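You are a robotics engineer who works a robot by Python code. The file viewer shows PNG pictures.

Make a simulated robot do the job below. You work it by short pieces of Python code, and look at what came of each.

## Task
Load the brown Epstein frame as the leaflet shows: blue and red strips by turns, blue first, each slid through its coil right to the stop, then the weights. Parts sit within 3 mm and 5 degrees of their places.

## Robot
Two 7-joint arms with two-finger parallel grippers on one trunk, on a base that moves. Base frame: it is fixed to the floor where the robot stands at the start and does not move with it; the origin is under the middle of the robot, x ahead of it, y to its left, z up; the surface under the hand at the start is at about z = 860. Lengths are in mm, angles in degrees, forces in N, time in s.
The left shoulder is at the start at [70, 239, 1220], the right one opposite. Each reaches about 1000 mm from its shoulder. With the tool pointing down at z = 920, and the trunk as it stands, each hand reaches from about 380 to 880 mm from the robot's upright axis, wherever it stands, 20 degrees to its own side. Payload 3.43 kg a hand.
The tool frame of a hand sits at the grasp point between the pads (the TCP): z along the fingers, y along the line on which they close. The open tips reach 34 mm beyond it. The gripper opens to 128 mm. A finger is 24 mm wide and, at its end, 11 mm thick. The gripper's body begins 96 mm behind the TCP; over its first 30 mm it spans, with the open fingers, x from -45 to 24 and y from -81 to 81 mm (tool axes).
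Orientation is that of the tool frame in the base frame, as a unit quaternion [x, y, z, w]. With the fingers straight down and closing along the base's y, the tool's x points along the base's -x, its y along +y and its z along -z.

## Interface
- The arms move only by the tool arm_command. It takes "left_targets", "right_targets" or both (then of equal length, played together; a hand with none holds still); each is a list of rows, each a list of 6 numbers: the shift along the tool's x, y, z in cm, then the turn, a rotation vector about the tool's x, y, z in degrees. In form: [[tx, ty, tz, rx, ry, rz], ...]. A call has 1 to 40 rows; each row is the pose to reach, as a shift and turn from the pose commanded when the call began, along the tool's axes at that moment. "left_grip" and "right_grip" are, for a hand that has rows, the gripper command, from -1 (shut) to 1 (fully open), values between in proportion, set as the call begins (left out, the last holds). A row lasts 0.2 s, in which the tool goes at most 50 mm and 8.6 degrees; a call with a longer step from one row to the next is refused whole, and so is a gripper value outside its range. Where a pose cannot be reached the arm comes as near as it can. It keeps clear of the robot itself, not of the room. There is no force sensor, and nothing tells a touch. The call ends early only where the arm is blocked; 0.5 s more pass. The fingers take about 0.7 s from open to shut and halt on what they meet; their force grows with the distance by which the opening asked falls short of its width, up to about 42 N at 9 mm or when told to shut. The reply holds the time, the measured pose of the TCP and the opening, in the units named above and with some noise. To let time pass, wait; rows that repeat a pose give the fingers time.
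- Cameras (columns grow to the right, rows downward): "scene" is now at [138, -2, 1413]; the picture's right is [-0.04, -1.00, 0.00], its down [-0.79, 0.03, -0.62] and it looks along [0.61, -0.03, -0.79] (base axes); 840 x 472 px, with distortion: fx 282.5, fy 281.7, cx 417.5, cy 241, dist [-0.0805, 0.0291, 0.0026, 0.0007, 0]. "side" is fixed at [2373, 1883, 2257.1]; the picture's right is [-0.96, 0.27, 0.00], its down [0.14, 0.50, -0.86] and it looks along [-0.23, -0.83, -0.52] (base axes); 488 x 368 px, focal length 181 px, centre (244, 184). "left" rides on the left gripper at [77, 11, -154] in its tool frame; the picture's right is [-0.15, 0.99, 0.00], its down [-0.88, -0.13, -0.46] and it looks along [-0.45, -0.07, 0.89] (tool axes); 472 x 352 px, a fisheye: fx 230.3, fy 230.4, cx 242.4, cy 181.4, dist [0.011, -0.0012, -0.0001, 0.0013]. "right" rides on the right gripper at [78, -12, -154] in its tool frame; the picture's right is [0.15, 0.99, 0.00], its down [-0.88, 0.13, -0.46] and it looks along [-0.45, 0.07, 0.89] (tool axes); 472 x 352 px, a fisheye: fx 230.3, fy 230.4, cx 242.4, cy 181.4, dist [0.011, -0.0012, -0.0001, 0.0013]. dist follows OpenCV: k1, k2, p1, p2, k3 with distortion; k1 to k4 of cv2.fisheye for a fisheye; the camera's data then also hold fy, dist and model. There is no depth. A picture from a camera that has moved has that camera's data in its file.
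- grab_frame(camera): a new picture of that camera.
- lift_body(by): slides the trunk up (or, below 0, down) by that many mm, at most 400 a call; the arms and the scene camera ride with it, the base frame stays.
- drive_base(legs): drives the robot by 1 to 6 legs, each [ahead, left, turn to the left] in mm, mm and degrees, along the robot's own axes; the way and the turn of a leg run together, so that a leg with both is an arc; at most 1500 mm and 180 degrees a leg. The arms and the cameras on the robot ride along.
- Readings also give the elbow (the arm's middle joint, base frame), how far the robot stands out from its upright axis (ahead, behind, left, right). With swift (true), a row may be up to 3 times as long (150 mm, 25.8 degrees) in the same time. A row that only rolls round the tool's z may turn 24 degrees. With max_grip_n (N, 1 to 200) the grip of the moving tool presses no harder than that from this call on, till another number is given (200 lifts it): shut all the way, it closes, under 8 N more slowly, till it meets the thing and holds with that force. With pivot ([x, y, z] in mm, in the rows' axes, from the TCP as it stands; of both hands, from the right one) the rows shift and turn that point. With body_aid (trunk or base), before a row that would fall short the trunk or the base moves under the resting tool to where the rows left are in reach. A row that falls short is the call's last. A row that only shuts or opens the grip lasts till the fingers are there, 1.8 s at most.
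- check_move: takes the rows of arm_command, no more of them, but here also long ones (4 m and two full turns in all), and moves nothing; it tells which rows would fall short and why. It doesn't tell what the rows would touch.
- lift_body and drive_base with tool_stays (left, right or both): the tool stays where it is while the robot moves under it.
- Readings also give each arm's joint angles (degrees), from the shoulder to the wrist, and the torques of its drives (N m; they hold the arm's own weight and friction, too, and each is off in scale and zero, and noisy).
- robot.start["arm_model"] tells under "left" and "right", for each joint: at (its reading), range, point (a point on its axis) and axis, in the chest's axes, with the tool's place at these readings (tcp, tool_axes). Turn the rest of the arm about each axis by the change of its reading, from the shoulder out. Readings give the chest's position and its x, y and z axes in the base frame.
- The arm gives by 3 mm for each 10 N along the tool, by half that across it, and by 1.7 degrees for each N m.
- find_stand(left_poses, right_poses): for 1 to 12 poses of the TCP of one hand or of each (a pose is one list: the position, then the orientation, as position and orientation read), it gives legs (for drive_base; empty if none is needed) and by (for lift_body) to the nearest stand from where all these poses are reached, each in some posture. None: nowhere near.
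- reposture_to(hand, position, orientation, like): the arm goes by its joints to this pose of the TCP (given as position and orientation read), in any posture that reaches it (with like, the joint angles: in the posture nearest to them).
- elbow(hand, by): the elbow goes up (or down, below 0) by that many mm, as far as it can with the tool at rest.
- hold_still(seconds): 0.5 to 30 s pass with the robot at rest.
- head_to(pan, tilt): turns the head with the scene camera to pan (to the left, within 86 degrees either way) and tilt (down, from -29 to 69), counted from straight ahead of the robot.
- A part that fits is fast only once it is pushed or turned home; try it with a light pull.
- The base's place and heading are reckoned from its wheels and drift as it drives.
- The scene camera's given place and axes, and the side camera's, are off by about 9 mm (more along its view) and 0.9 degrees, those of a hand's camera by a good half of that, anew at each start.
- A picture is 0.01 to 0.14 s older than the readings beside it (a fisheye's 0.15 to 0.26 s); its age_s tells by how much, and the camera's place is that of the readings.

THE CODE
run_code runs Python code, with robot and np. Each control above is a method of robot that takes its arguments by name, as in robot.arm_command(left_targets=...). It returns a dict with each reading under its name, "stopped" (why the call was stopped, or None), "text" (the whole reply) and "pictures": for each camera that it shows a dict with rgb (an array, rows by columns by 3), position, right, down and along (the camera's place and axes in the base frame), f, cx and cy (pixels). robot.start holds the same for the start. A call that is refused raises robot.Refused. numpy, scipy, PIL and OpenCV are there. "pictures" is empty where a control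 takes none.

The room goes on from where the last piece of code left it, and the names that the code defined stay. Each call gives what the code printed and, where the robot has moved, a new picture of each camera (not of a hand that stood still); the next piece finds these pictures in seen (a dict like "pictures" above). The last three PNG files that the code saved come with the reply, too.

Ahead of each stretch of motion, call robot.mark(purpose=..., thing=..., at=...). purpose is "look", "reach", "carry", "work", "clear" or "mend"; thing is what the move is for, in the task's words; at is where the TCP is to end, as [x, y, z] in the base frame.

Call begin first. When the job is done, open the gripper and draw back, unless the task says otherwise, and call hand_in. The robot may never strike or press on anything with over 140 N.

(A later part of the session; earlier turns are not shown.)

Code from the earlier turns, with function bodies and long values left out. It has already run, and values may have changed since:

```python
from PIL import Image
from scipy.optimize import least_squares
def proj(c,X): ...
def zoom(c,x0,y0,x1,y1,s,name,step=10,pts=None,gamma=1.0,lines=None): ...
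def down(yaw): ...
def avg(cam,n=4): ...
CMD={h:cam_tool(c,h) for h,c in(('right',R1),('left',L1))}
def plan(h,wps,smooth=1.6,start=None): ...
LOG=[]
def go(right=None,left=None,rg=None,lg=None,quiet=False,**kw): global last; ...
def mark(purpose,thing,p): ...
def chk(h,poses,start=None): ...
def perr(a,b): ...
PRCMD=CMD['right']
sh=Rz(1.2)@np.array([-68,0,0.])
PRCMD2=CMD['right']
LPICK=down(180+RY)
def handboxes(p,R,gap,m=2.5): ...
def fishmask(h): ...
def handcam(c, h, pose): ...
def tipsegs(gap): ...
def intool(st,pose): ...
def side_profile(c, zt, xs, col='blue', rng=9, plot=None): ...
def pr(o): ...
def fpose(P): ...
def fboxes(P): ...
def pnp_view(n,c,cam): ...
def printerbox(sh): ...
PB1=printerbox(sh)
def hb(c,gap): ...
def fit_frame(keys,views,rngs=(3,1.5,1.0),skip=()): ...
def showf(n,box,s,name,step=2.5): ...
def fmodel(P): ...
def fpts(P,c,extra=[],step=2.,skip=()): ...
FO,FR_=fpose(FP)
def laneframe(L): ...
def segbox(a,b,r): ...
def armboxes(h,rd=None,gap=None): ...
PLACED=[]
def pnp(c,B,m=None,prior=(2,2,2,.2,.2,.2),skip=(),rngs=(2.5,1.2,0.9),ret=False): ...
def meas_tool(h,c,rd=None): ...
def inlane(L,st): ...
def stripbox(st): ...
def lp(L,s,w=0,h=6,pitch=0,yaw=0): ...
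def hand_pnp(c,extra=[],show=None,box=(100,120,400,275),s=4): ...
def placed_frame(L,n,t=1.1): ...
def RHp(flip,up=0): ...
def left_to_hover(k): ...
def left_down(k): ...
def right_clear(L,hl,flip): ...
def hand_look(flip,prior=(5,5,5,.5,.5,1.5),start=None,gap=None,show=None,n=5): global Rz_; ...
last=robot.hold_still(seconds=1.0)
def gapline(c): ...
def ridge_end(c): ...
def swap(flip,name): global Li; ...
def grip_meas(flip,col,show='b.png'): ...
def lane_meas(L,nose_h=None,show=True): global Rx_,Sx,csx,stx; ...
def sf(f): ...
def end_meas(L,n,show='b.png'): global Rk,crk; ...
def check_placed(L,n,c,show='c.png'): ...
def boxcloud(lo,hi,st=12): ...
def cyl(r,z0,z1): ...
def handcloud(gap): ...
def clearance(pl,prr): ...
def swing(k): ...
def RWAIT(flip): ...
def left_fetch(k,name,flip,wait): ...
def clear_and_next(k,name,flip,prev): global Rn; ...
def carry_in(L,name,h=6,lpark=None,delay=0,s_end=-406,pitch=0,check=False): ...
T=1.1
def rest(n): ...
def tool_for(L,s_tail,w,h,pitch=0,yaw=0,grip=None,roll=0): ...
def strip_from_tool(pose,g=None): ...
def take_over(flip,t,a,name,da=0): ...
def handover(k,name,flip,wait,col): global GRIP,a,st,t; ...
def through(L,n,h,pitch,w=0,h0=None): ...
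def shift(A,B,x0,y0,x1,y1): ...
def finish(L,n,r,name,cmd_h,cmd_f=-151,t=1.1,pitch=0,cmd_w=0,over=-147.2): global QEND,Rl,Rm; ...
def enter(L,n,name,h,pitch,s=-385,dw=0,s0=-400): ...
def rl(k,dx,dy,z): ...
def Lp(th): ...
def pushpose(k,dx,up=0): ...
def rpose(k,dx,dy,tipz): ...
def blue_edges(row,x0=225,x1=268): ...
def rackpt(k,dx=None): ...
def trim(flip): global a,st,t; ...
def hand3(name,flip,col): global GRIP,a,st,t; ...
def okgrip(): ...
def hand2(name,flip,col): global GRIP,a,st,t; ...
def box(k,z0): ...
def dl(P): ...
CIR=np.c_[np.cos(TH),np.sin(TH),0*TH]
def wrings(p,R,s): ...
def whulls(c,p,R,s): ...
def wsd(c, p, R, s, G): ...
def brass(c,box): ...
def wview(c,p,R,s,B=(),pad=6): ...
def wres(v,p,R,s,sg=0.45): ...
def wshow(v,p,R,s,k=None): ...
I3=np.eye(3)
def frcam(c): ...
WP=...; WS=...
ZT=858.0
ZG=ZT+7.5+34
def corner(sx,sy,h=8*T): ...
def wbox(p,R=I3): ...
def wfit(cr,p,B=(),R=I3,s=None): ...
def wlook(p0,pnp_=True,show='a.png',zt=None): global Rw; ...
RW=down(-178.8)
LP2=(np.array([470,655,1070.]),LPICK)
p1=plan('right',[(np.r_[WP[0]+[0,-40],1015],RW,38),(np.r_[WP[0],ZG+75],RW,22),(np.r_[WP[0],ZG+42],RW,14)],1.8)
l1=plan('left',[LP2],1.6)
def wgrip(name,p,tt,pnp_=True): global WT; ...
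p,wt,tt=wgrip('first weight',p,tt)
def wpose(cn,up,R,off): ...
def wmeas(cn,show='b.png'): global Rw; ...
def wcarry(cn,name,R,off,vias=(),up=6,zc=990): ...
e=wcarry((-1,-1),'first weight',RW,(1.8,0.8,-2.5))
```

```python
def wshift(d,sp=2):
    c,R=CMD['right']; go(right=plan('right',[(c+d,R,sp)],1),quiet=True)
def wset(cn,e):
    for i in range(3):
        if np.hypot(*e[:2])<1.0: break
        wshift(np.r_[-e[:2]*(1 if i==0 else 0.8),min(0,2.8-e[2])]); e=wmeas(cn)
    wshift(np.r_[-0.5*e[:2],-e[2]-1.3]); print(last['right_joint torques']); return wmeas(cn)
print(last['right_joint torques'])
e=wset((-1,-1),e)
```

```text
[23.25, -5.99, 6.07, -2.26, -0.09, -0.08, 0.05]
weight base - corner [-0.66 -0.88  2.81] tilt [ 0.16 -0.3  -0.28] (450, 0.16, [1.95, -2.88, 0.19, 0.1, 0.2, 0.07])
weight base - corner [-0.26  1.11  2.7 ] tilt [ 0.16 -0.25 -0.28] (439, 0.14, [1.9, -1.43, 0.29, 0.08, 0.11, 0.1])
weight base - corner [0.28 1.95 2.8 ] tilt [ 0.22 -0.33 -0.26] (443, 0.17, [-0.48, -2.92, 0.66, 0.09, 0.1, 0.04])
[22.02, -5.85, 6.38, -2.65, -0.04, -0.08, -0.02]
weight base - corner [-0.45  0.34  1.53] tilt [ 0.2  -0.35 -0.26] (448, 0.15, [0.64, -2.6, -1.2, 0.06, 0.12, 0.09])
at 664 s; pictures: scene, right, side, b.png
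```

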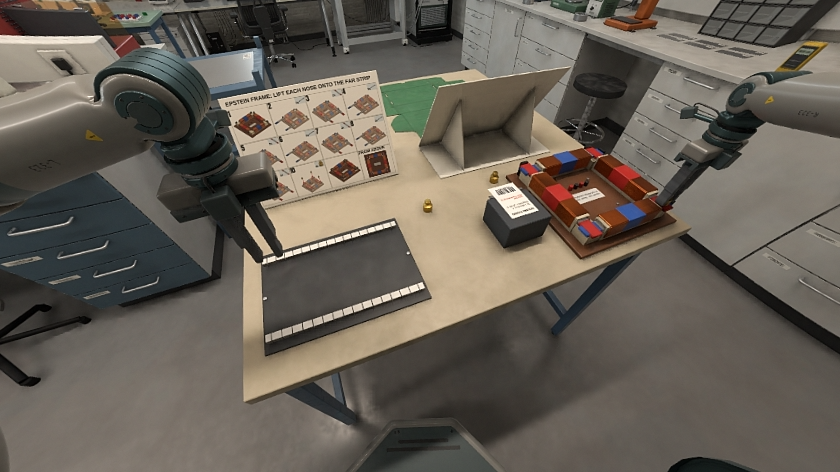

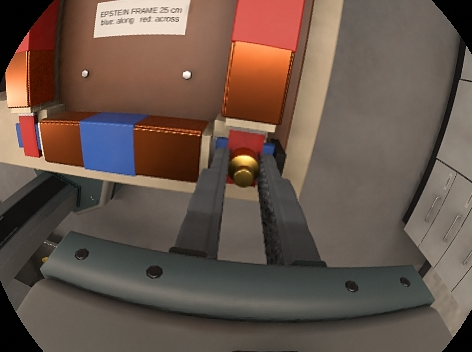

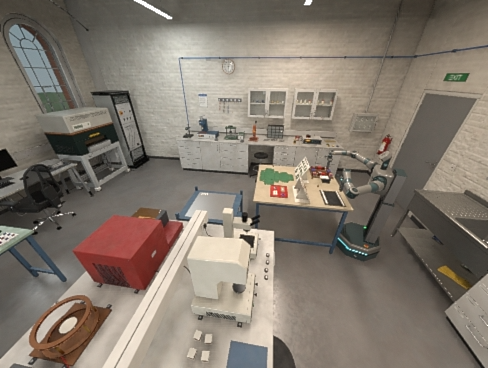

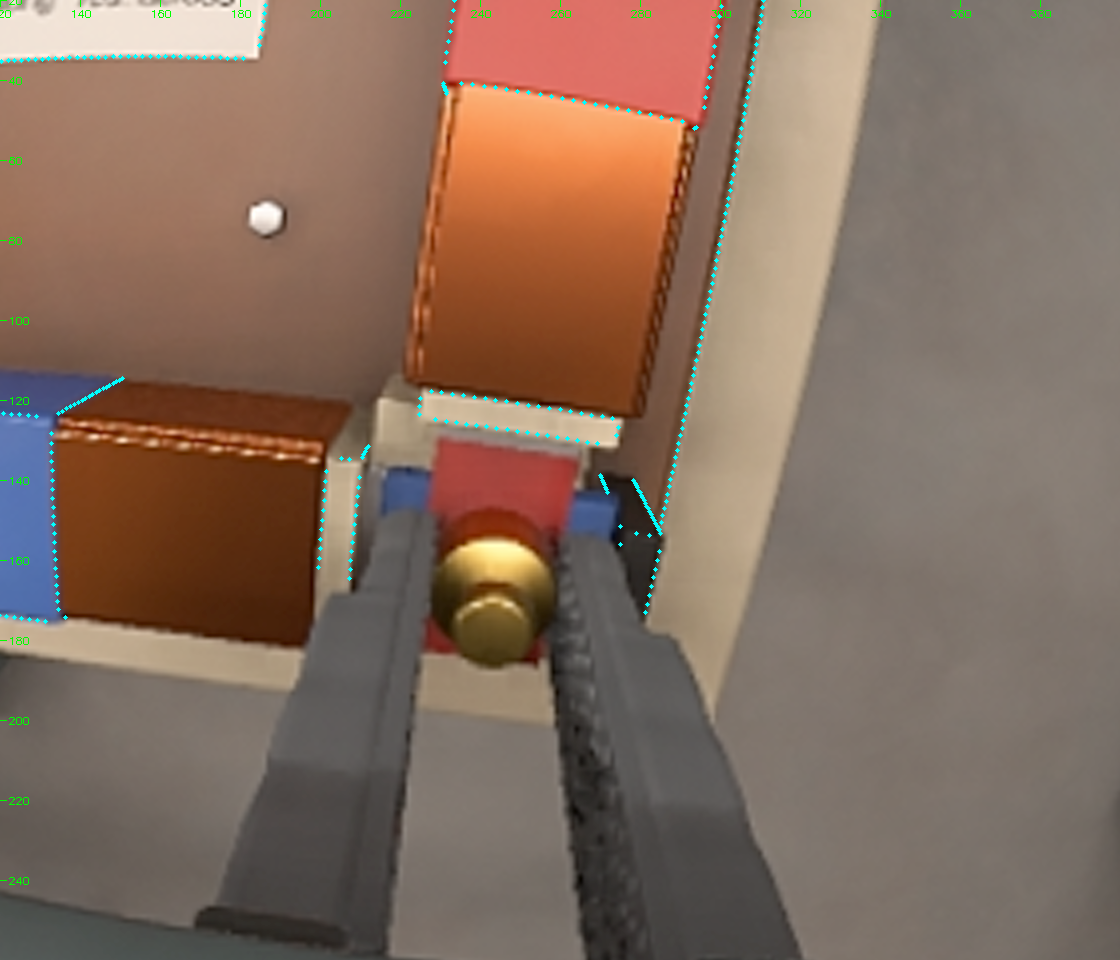

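```python
def wrelease(cn,name,up=55):
    global Rv
    c,R=CMD['right']; mark('clear',name,c+[0,0,up])
    go(right=[CMD['right']]*2+plan('right',[(c+[0,0,12],R,6),(c+[0,0,up],R,16)],1.3),rg=33,quiet=True)
    Rv=avg('right',6); tt,cr,info=hand_pnp(Rv,[wbox(corner(*cn))]); Rv['cr']=cr; Rv['tt']=tt
    return wcheck(cr,cn,handboxes(*tt,last['right_finger_gap'],1))
def wcheck(cr,cn,B,show='a.png'):
    P=corner(*cn); u=proj(cr,P+[0,0,15]); s=WS+[0.3,0,0,0.3,0,0]
    rings=[proj(cr,P+CIR*r+[0,0,h])[np.r_[0:48,0]] for r,h in [(s[0],0),(s[0],s[1]),(s[3],s[5]-.5)]]
    a=zoom(cr,u[0]-32,u[1]-32,u[0]+32,u[1]+32,10,None,gamma=0.8,step=10,lines=rings); b=zoom(cr,u[0]-32,u[1]-32,u[0]+32,u[1]+32,10,None,gamma=0.8,step=0)
    Image.fromarray(np.hstack([a,b])).save(show); print('mm per px',round(np.linalg.norm(cr['position']-P)/cr['f'],2))
wshift(np.array([0,0,-1.6])); print(last['right_joint torques']); e=wmeas((-1,-1),None)
assert np.hypot(*e[:2])<1.6
wrelease((-1,-1),'first weight')
```

```text
[20.7, -6.95, 6.13, -2.37, 0.14, -0.26, -0.02]
weight base - corner [-0.77 -0.58  0.6 ] tilt [ 0.13 -0.34 -0.27] (441, 0.14, [1.2, -2.31, -0.3, 0.06, 0.16, 0.11])
mm per px 1.08
at 667 s; pictures: scene, right, side, a.png
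```

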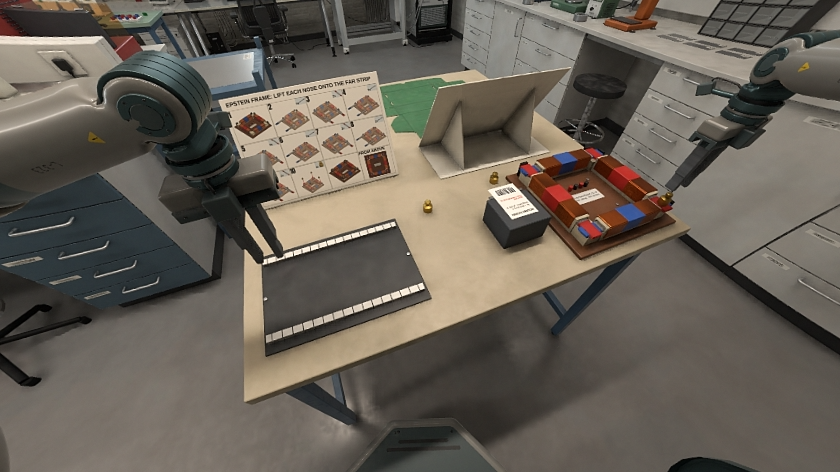

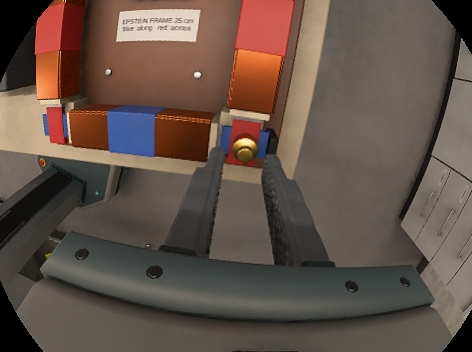

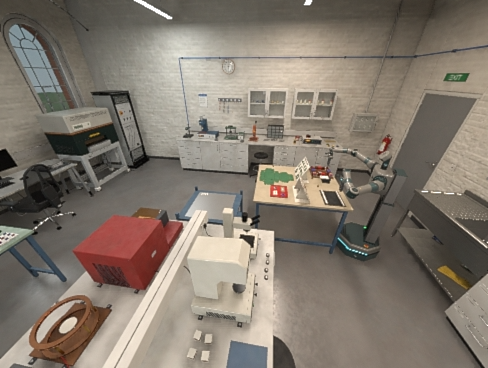

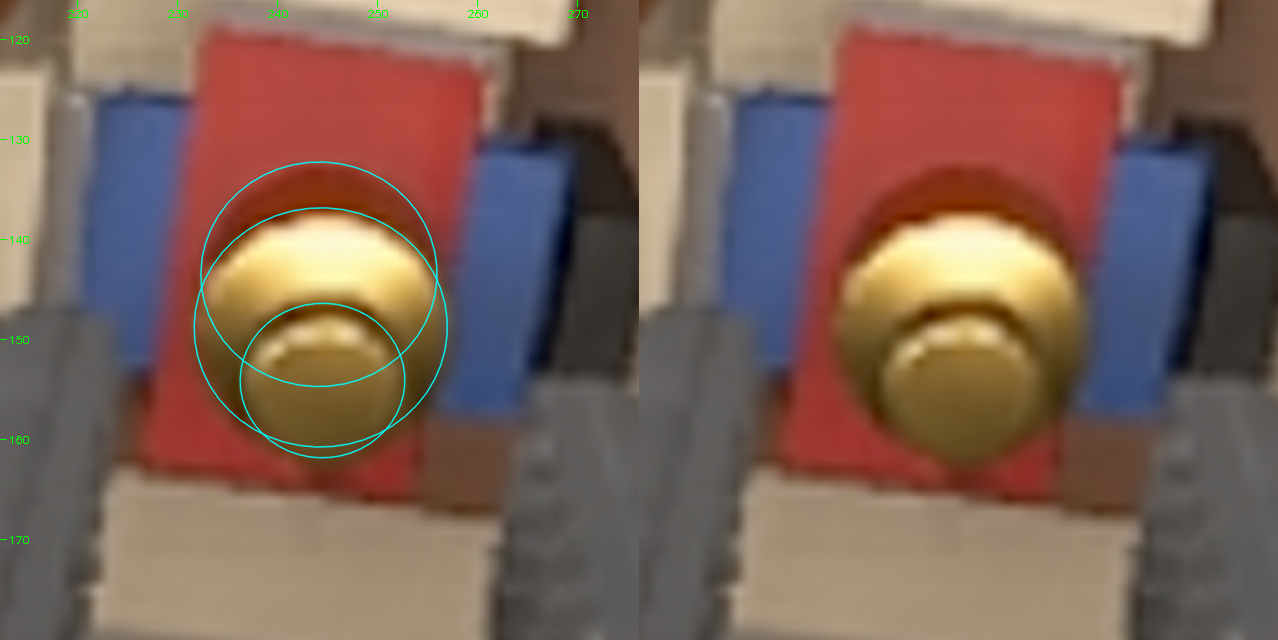

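```python
PLACED.append(wbox(corner(-1,-1)))
RW2=down(-150)
p1=plan('right',[(np.r_[WP[1],1005],RW2,42),(np.r_[WP[1],ZG+75],RW2,22),(np.r_[WP[1],ZG+42],RW2,14)],1.8); chk('right',p1)
mark('reach','second weight',np.r_[WP[1],ZG])
go(right=p1,rg=44)
p,wt,tt=wlook(WP[1],False)
assert np.hypot(*wt[:2])<7
p,wt,tt=wgrip('second weight',p,tt,False)
```

```text
every row is in reach
right cmd [635.7 290.9 941.5] rd-cmd [0.1 2.8 1. ] [ 0.15  0.21 -0.17] gap 43.6 q [98, 9, -115, 69, -73, 72, 7] chest z 1228.7
weight at [636.3 289.8 858. ] in tool [-0.5  3.3 82.7] true-cmd [-0.3  1.9 -0.8] None
weight at [638.4 291.5 858. ] in tool [ 2.7 -1.5 40.2] true-cmd [ 0.3  1.  -2.2] None
right cmd [636.6 287.8 900.3] rd-cmd [ 0.7  1.8 -0.2] [ 0.1   0.31 -0.17] gap 24.6 q [95, 9, -116, 67, -75, 69, 6] chest z 1228.7
weight at [638.8 289.7 858. ] in tool [ 2.   0.  40.1] true-cmd [ 0.6  0.9 -2.2] None
at 674 s; pictures: scene, right, side, a.png
```

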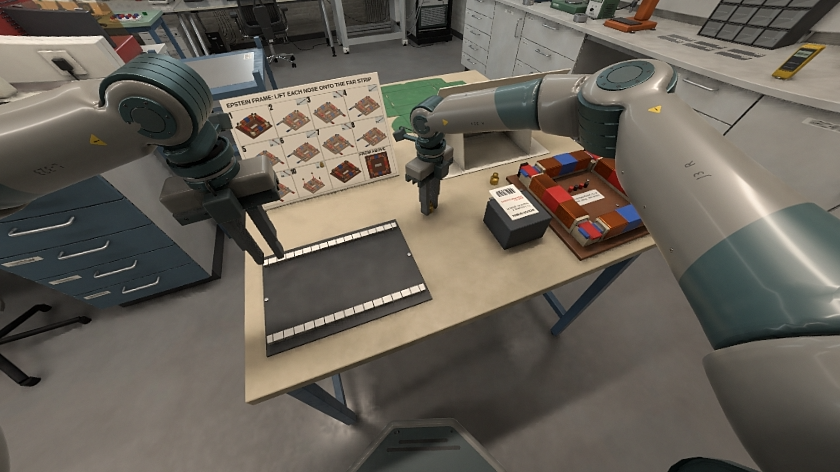

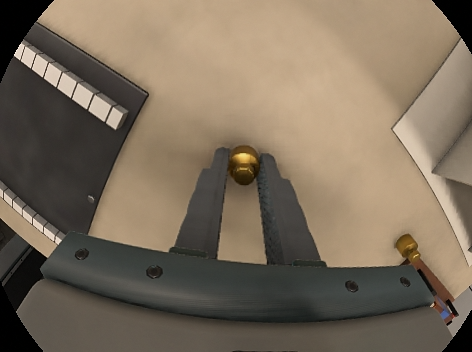

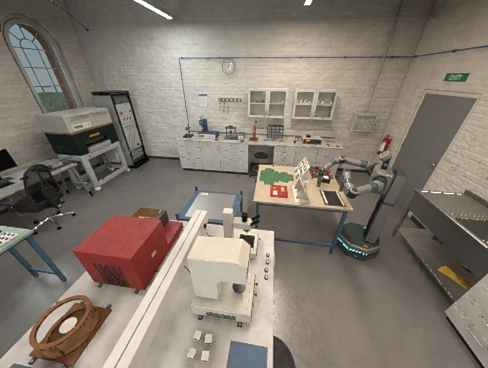

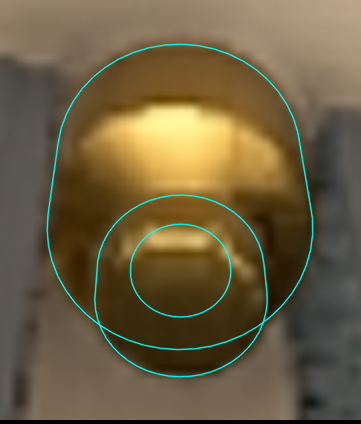

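```python
def wset(cn,e):
    for i in range(2):
        if np.hypot(*e[:2])<1.7: break
        wshift(np.r_[-e[:2]*0.8,min(0,3-e[2])]); e=wmeas(cn)
    wshift(np.r_[-0.6*e[:2],-e[2]-2.2],2.2); print(last['right_joint torques']); return wmeas(cn)
WT[2]=40.8; WT[0]=1.8
e=wcarry((-1,1),'second weight',RW,(1.8,0.5,-3.0),zc=1000); print(last['right_joint torques'])
e=wset((-1,1),e)
```

```text
every row is in reach
right cmd [388.6 -38.7 959.7] rd-cmd [ 2.8  0.9 -1.4] [0.   0.   0.07] gap 24.6 q [110, 60, -122, 101, -83, 73, 18] chest z 1228.1
weight base - corner [ 1.32 -1.2   6.05] tilt [0.19 0.08 0.01] (473, 0.14, [2.26, -1.44, 1.5, 0.02, -0.12, -0.04])
[19.79, -8.86, 9.15, -0.68, -0.01, 0.04, 0.03]
weight base - corner [0.07 1.17 3.3 ] tilt [0.31 0.07 0.04] (475, 0.14, [0.76, -1.71, -0.06, 0.12, -0.18, 0.02])
[15.97, -8.79, 7.21, 0.45, 0.3, -0.08, 0.05]
weight base - corner [-0.17  0.5   0.87] tilt [ 0.21 -0.01  0.05] (464, 0.16, [1.83, -2.98, 0.23, 0.07, -0.27, -0.03])
at 682 s; pictures: scene, right, side, b.png
```

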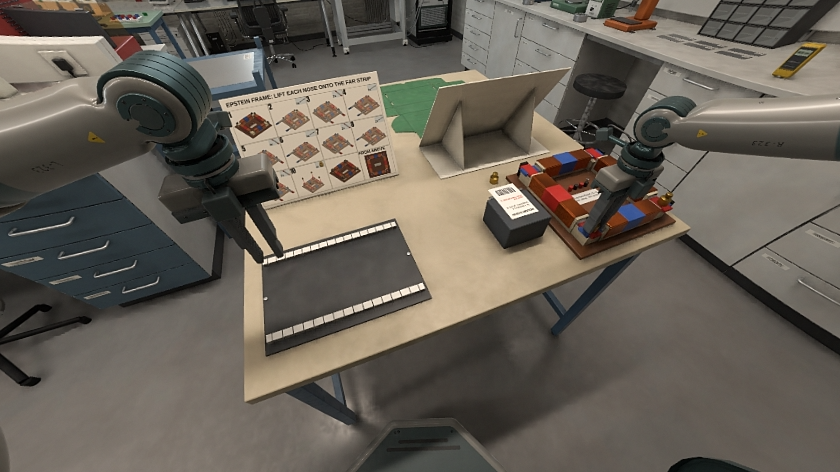

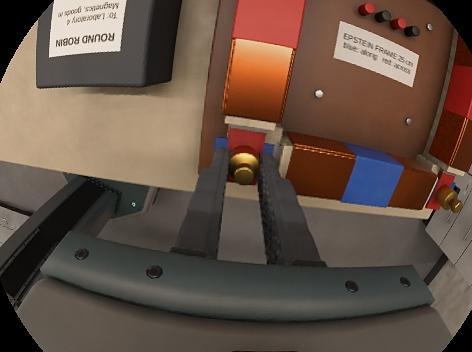

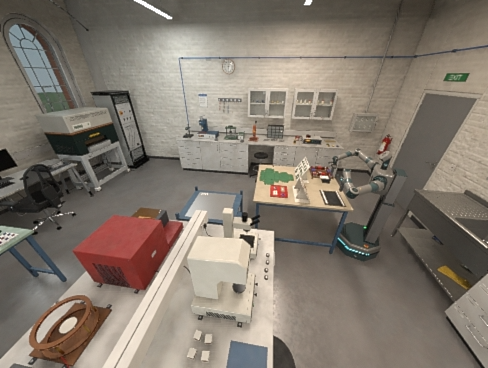

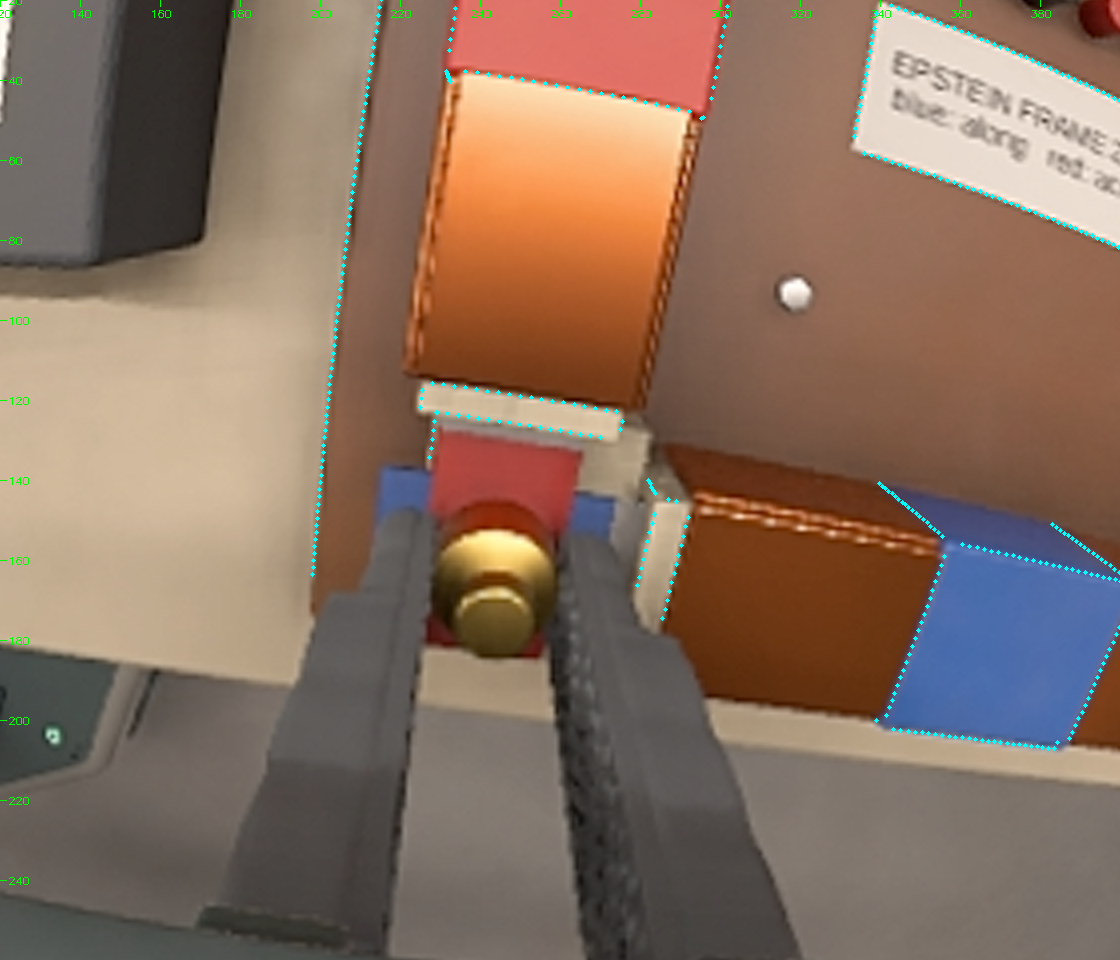

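```python
wrelease((-1,1),'second weight'); Image.open('a.png').save('c.png'); PLACED.append(wbox(corner(-1,1)))
RW3=down(-40)
p1=plan('right',[(np.r_[WP[2],1005],RW3,40),(np.r_[WP[2],ZG+75],RW3,22),(np.r_[WP[2],ZG+42],RW3,14)],1.8); chk('right',p1); print(len(p1))
mark('reach','third weight',np.r_[WP[2],ZG])
go(right=p1,rg=44)
p,wt,tt=wlook(WP[2],True)
```

```text
mm per px 1.06
every row is in reach
24
right cmd [684.3  55.9 941.5] rd-cmd [2.1 0.8 0.6] [ 0.11 -0.02  0.18] gap 43.5 q [90, 13, -104, 30, -78, 82, -142] chest z 1228.8
weight at [684.2  56.2 858. ] in tool [ 0.7 -4.5 82.3] true-cmd [ 3.2  3.1 -1.2] (478, 0.14, [2.5, -0.5, 0.97, 0.02, 0.08, 0.05])
at 690 s; pictures: scene, right, side, c.png, a.png
```

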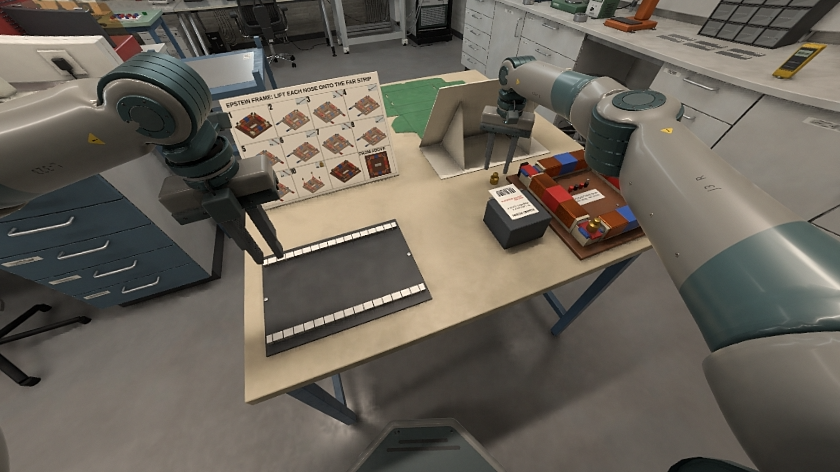

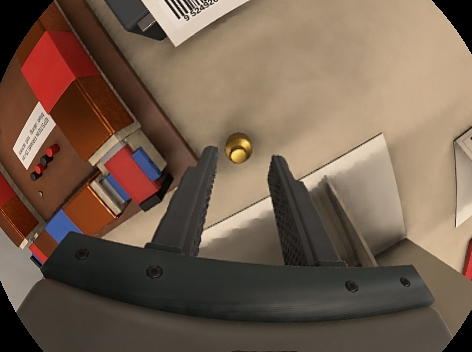

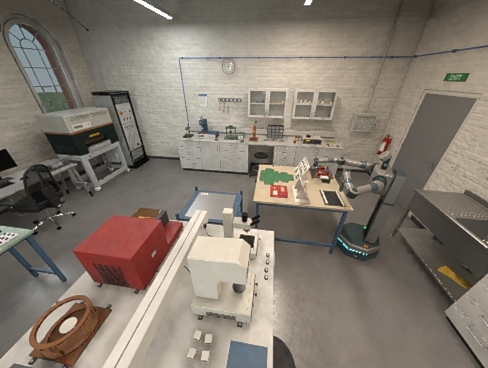

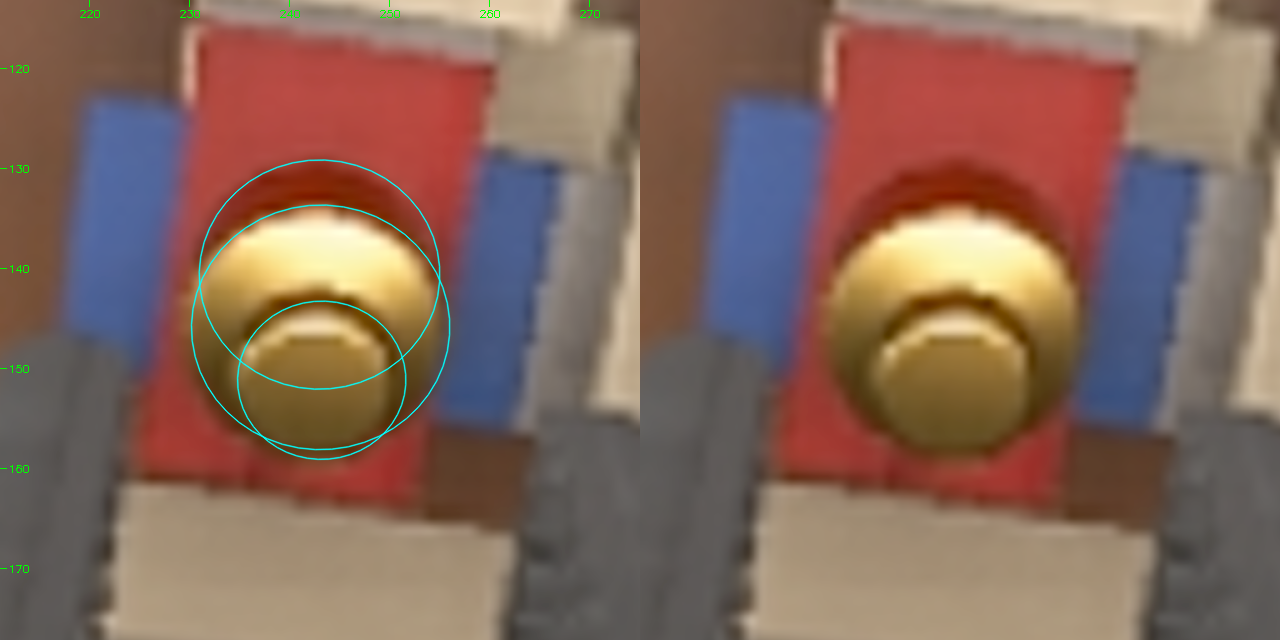

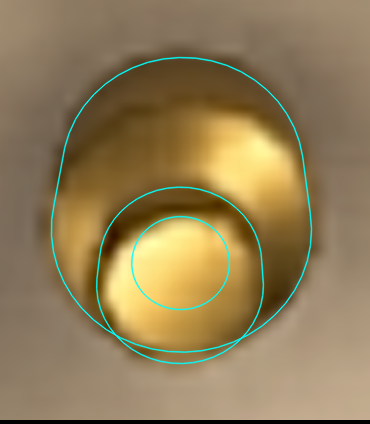

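```python
p,wt,tt=wgrip('third weight',p,tt,True)
e=wcarry((1,1),'third weight',RW3,(2.5,2.0,-2.0),zc=978); print(last['right_joint torques'])
e=wset((1,1),e)
```

```text
weight at [683.3  56.3 858. ] in tool [ 0.2  1.8 41.5] true-cmd [ 1.3  1.5 -1.2] (263, 0.1, [0.83, -0.1, -0.39, 0.07, -0.08, 0.01])
right cmd [681.   53.1 900.7] rd-cmd [ 0.9  1.4 -0.7] [ 0.23 -0.03  0.18] gap 24.8 q [86, 12, -104, 27, -78, 80, -144] chest z 1228.7
weight at [681.9  55.5 858. ] in tool [ 0.6  0.2 40.1] true-cmd [ 1.4  1.7 -2.6] (311, 0.12, [1.19, -0.6, 1.19, 0.05, -0.05, 0.06])
every row is in reach
right cmd [640.  -35.5 958.1] rd-cmd [ 0.9  0.6 -2.9] [ 0.23 -0.03  0.18] gap 24.8 q [92, 23, -106, 35, -76, 82, -147] chest z 1226.9
weight base - corner [-1.98 -1.05  5.71] tilt [0.14 0.05 0.02] (509, 0.14, [0.91, -0.09, -0.79, -0.04, -0.13, 0.11])
[30.87, -3.16, 4.99, -1.89, -0.11, -0.05, 0.04]
weight base - corner [ 0.28 -0.01  3.57] tilt [0.18 0.05 0.01] (508, 0.13, [0.54, -1.2, 1.24, 0.03, -0.1, 0.04])
[26.82, -3.12, 4.17, -1.12, 0.06, -0.02, -0.01]
weight base - corner [-0.06  0.41  1.44] tilt [ 0.08 -0.02  0.  ] (503, 0.14, [0.37, -0.6, 0.63, -0.03, -0.09, 0.08])
at 698 s; pictures: scene, right, side, a.png, b.png
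```

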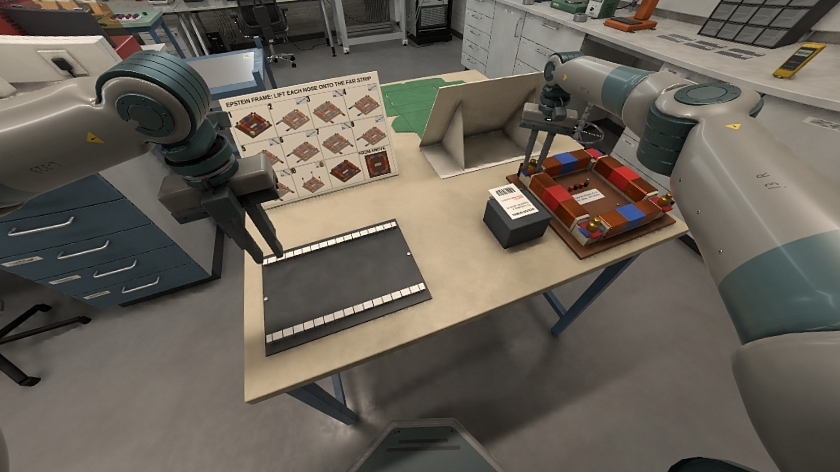

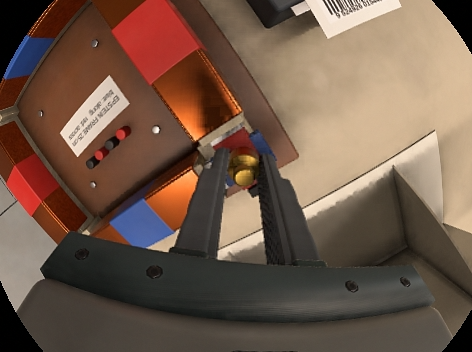

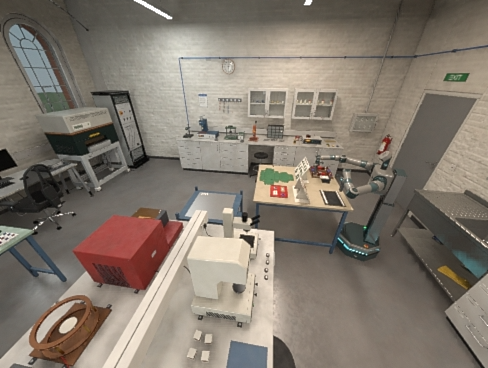

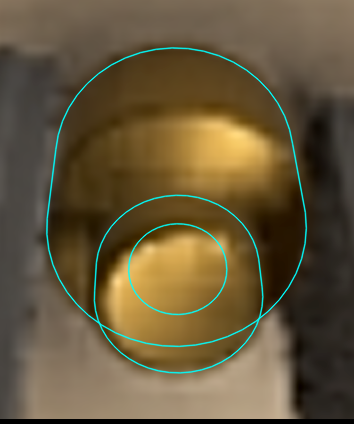

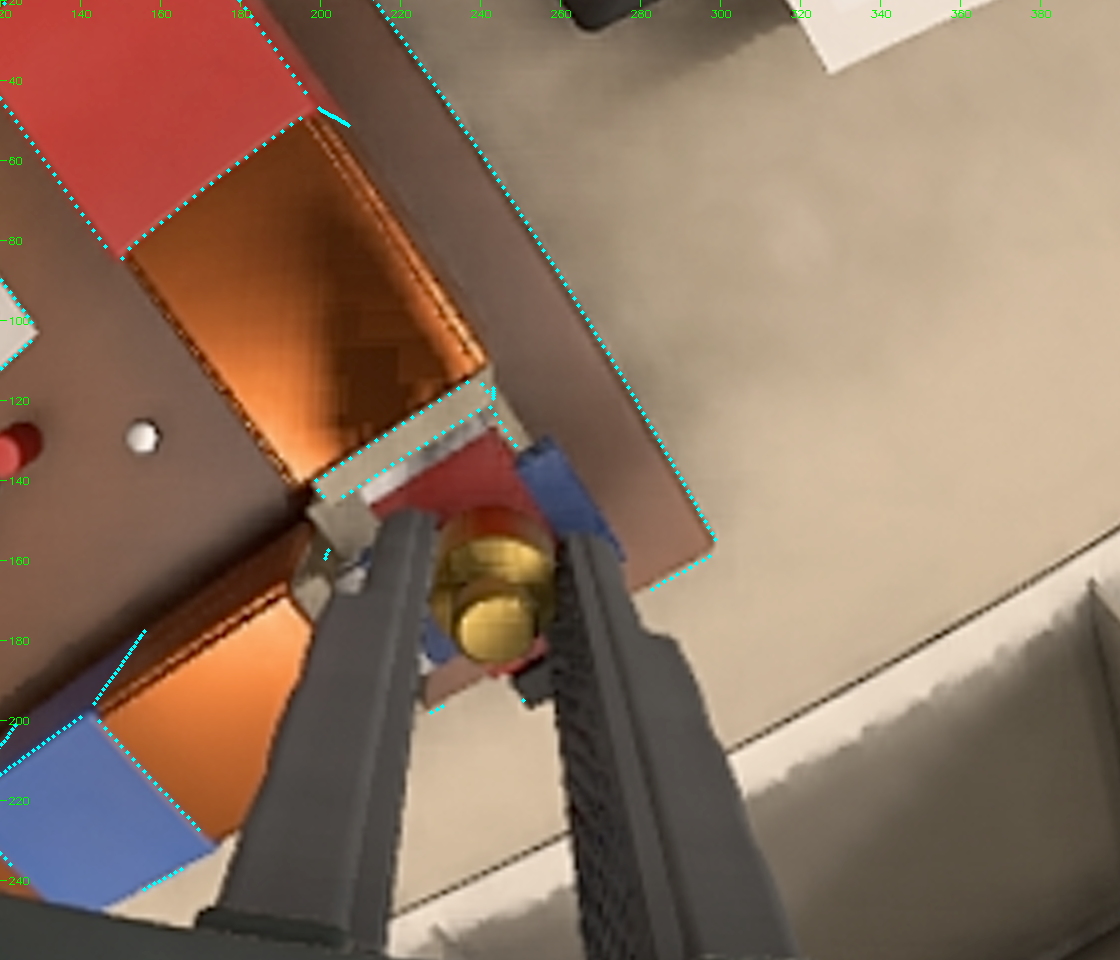

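```python
wrelease((1,1),'third weight'); PLACED.append(wbox(corner(1,1)))
print(PRCMD,PRCMD2,sh,PB1)
for i,(c,l) in enumerate(LOG):
    if l['right_finger_gap']>100: print(i,c['right'][0].round(1),l['right_finger_gap'],l['clock'],np.round(l['right_joint angles']),l['right_joint torques'][:4])
```

```text
mm per px 1.07
(array([568.07917213, 107.60521456, 929.93982743]), array([[-0.99978068, -0.02094242,  0.        ],
       [-0.02094242,  0.99978068,  0.        ],
       [-0.        ,  0.        , -1.        ]])) (array([500.09408566, 106.18113001, 929.93982743]), array([[-0.99978068, -0.02094242,  0.        ],
       [-0.02094242,  0.99978068,  0.        ],
       [-0.        ,  0.        , -1.        ]])) [-67.98508648  -1.42408455   0.        ] [(array([498.51491352, 106.07591545, 895.        ]), array([[ 0.99978068, -0.02094242,  0.        ],
       [ 0.02094242,  0.99978068,  0.        ],
       [ 0.        ,  0.        ,  1.        ]]), array([57., 62., 37.])), (array([528.01491352, 106.57591545, 931.5       ]), array([[ 0.99978068, -0.02094242,  0.        ],
       [ 0.02094242,  0.99978068,  0.        ],
       [ 0.        ,  0.        ,  1.        ]]), array([60., 41.,  2.]))]
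0 [ 560.  105. 1030.] 127.8 6.2 [  93.   35.  -87.   82.  -88.   95. -152.] [26.82, -2.53, 9.01, 0.45]
1 [568.1 107.6 929.9] 127.8 7.8 [  86.   34.  -91.   81.  -93.   87. -153.] [26.39, -1.55, 8.68, 0.8]
2 [568.1 107.6 929.9] 119.7 8.8 [  86.   34.  -91.   81.  -93.   87. -153.] [25.97, -4.45, 8.9, 2.01]
3 [568.1 107.6 935.9] 119.7 9.7 [  86.   34.  -91.   81.  -93.   87. -152.] [33.73, -2.85, 12.24, 1.13]
4 [568.1 107.6 941.9] 119.7 10.8 [  87.   34.  -91.   81.  -92.   87. -153.] [39.96, -2.53, 16.43, 0.53]
5 [500.1 106.2 929.9] 119.7 12.6 [  86.   42.  -91.   96.  -94.   87. -146.] [33.02, -1.41, 15.9, 1.32]
6 [500.1 106.2 929.9] 128.0 13.4 [  86.   42.  -91.   96.  -94.   87. -146.] [23.6, -1.65, 8.96, 1.08]
7 [ 440.  170. 1070.] 128.0 15.3 [  98.   43.  -86.  111.  -82.   97. -110.] [22.48, -4.17, 8.99, -0.93]
8 [ 440.  170. 1070.] 128.0 21.8 [  98.   43.  -86.  111.  -82.   97. -110.] [22.22, -3.72, 8.63, -0.76]
9 [ 440.  170. 1070.] 128.0 23.3 [  98.   43.  -86.  111.  -82.   97. -110.] [22.17, -3.84, 8.77, -0.59]
10 [ 437.6  170.5 1072.4] 128.0 24.6 [  98.   43.  -86.  111.  -82.   97. -110.] [22.06, -3.7, 8.66, -0.86]
11 [ 437.6  170.5 1072.4] 128.0 25.1 [  98.   43.  -86.  111.  -82.   97. -110.] [22.01, -3.8, 8.74, -0.76]
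at 700 s; pictures: scene, right, side, a.png
```

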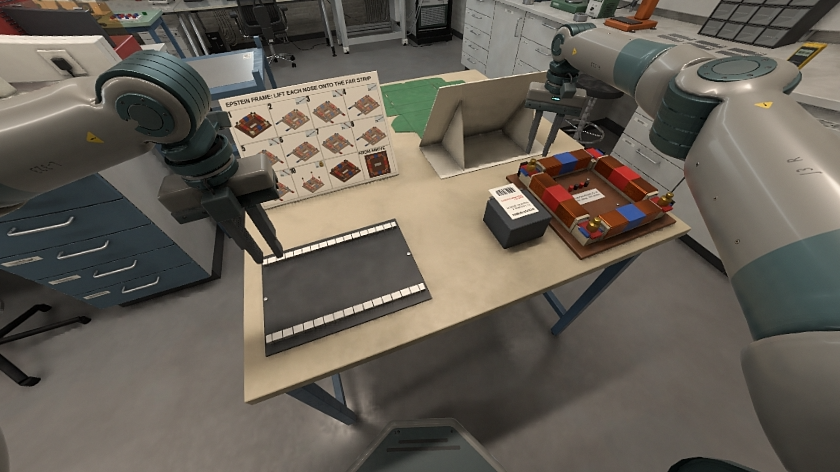

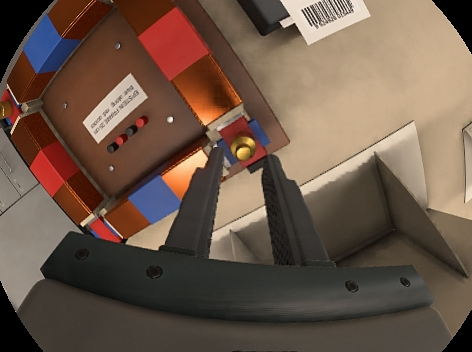

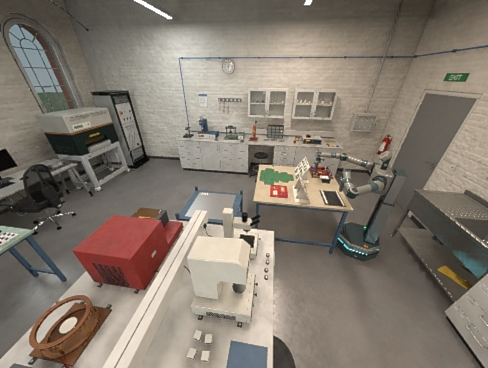

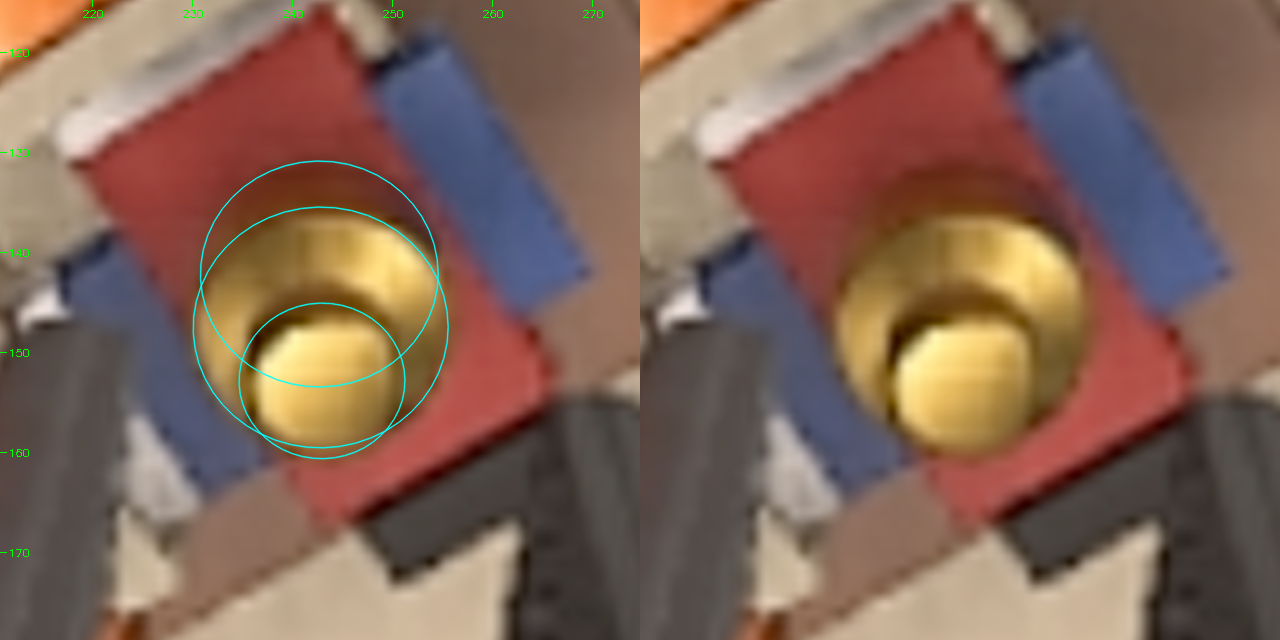

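```python
RPN=down(1.2); P2=PRCMD2[0]+[-2.4,0.5,2.4]; P1=PRCMD[0]+[-2.4,0.5,2.4]
p1=plan('right',[(P2+[0,0,85],RPN,30),(P2+[0,0,45],RPN,14)],1.8); chk('right',p1)
mark('reach','label printer, to put it back',P2)
go(right=p1,rg=128)
Rp=avg('right',5); tt,cr,info=hand_pnp(Rp); print((tt[0]-CMD['right'][0]).round(1),info)
c_=PB1[0][0]; Rq=PB1[0][1]
top=np.array([c_+Rq@[x,y,34] for x,y in [(-55,-60),(55,-60),(55,60),(-55,60),(-55,-60)]])
fing=[np.array([tt[0]+tt[1]@[x,s*64,34]+[0,0,929-(tt[0][2]-34)] for x in(-12,12)]) for s in(-1,1)]
zoom(Rp,110,30,390,260,4,'a.png',gamma=0.8,step=20,lines=[proj(cr,dl(top))]+[proj(cr,f) for f in fing])
```

```text
every row is in reach
right cmd [497.7 106.7 977.3] rd-cmd [ 1.5 -0.  -1.8] [ 0.16 -0.2   0.18] gap 127.9 q [100, 41, -108, 96, -84, 78, -146] chest z 1226.9
[-0.8  1.1 -2.1] (486, 0.13, [0.54, -1.65, -0.93, 0.08, -0.05, 0.13])
at 704 s; pictures: scene, right, side, a.png
```

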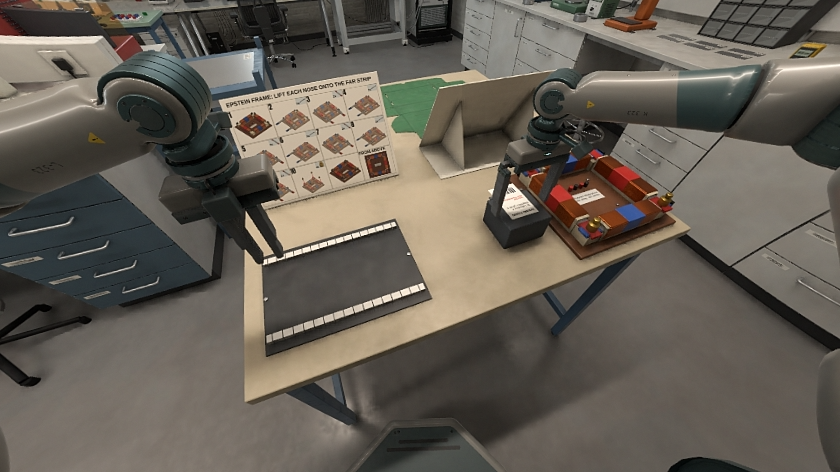

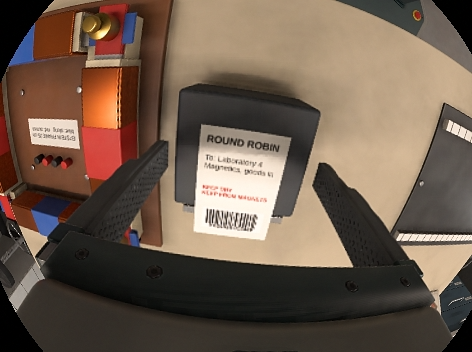

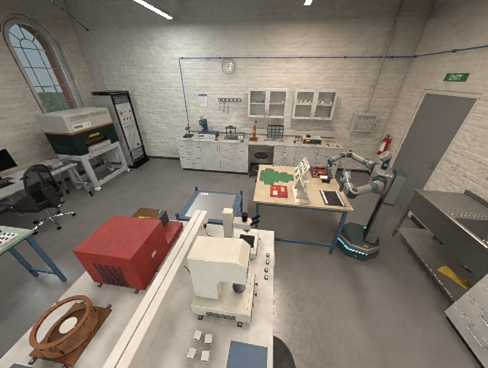

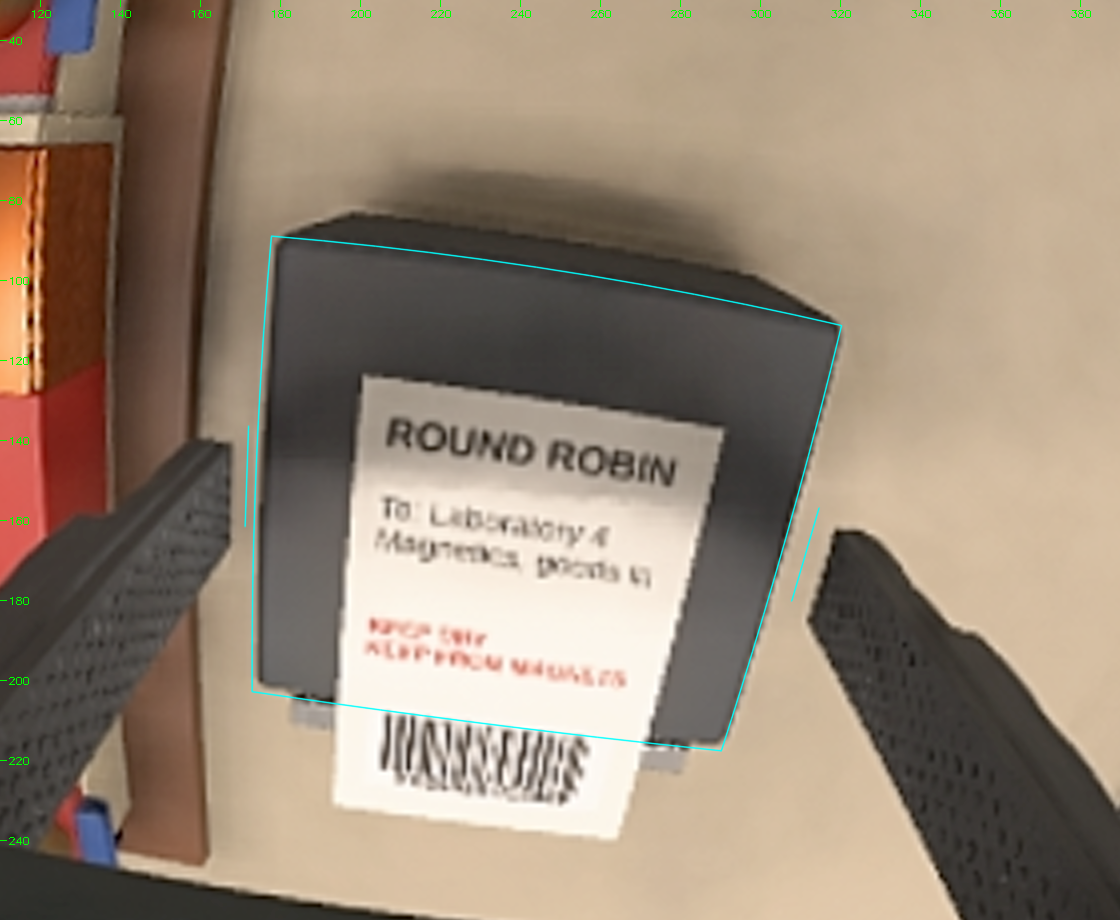

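```python
PG=P2+[1.0,-0.7,1.2]
go(right=plan('right',[(PG+[0,0,24],RPN,8),(PG,RPN,7)],1.3)); print(last['right_joint torques'])
go(right=[CMD['right']]*2,rg=0); assert 117<last['right_finger_gap']<122
PE=PG-sh
mark('carry','label printer, back to its place',PE)
go(right=plan('right',[(PG+[0,0,13],RPN,4)],1.2)); print(last['right_joint torques'])
go(right=plan('right',[(PE+[0,0,13],RPN,14),(PE+[0,0,0.5],RPN,3.5)],1.5)); print(last['right_joint torques'])
Sx=avg('scene',3); zoom(Sx,440,130,600,260,6,'a.png',gamma=0.8,step=0)
```

```text
right cmd [498.7 106.  933.5] rd-cmd [ 1.4  1.4 -0.7] [ 0.16 -0.2   0.18] gap 127.9 q [96, 41, -108, 96, -87, 75, -146] chest z 1226.9
[23.85, -3.07, 8.52, 0.03, -0.12, -0.05, 0.04]
right cmd [498.7 106.  933.5] rd-cmd [ 1.2  1.  -0.8] [ 0.16 -0.2   0.18] gap 119.7 q [96, 41, -108, 96, -87, 75, -146] chest z 1226.9
right cmd [498.7 106.  946.5] rd-cmd [ 2.3 -1.4 -0.9] [ 0.14 -0.09  0.18] gap 119.7 q [97, 41, -108, 96, -86, 76, -146] chest z 1226.7
[35.39, -3.88, 16.52, -0.77, 0.02, -0.05, 0.05]
right cmd [566.7 107.4 934. ] rd-cmd [ 1.7  2.  -0.3] [ 0.16 -0.2   0.18] gap 119.7 q [95, 33, -108, 81, -83, 76, -153] chest z 1227.9
[39.23, -2.97, 15.47, -1.26, 0.05, 0.0, 0.01]
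at 711 s; pictures: scene, right, side, a.png
```

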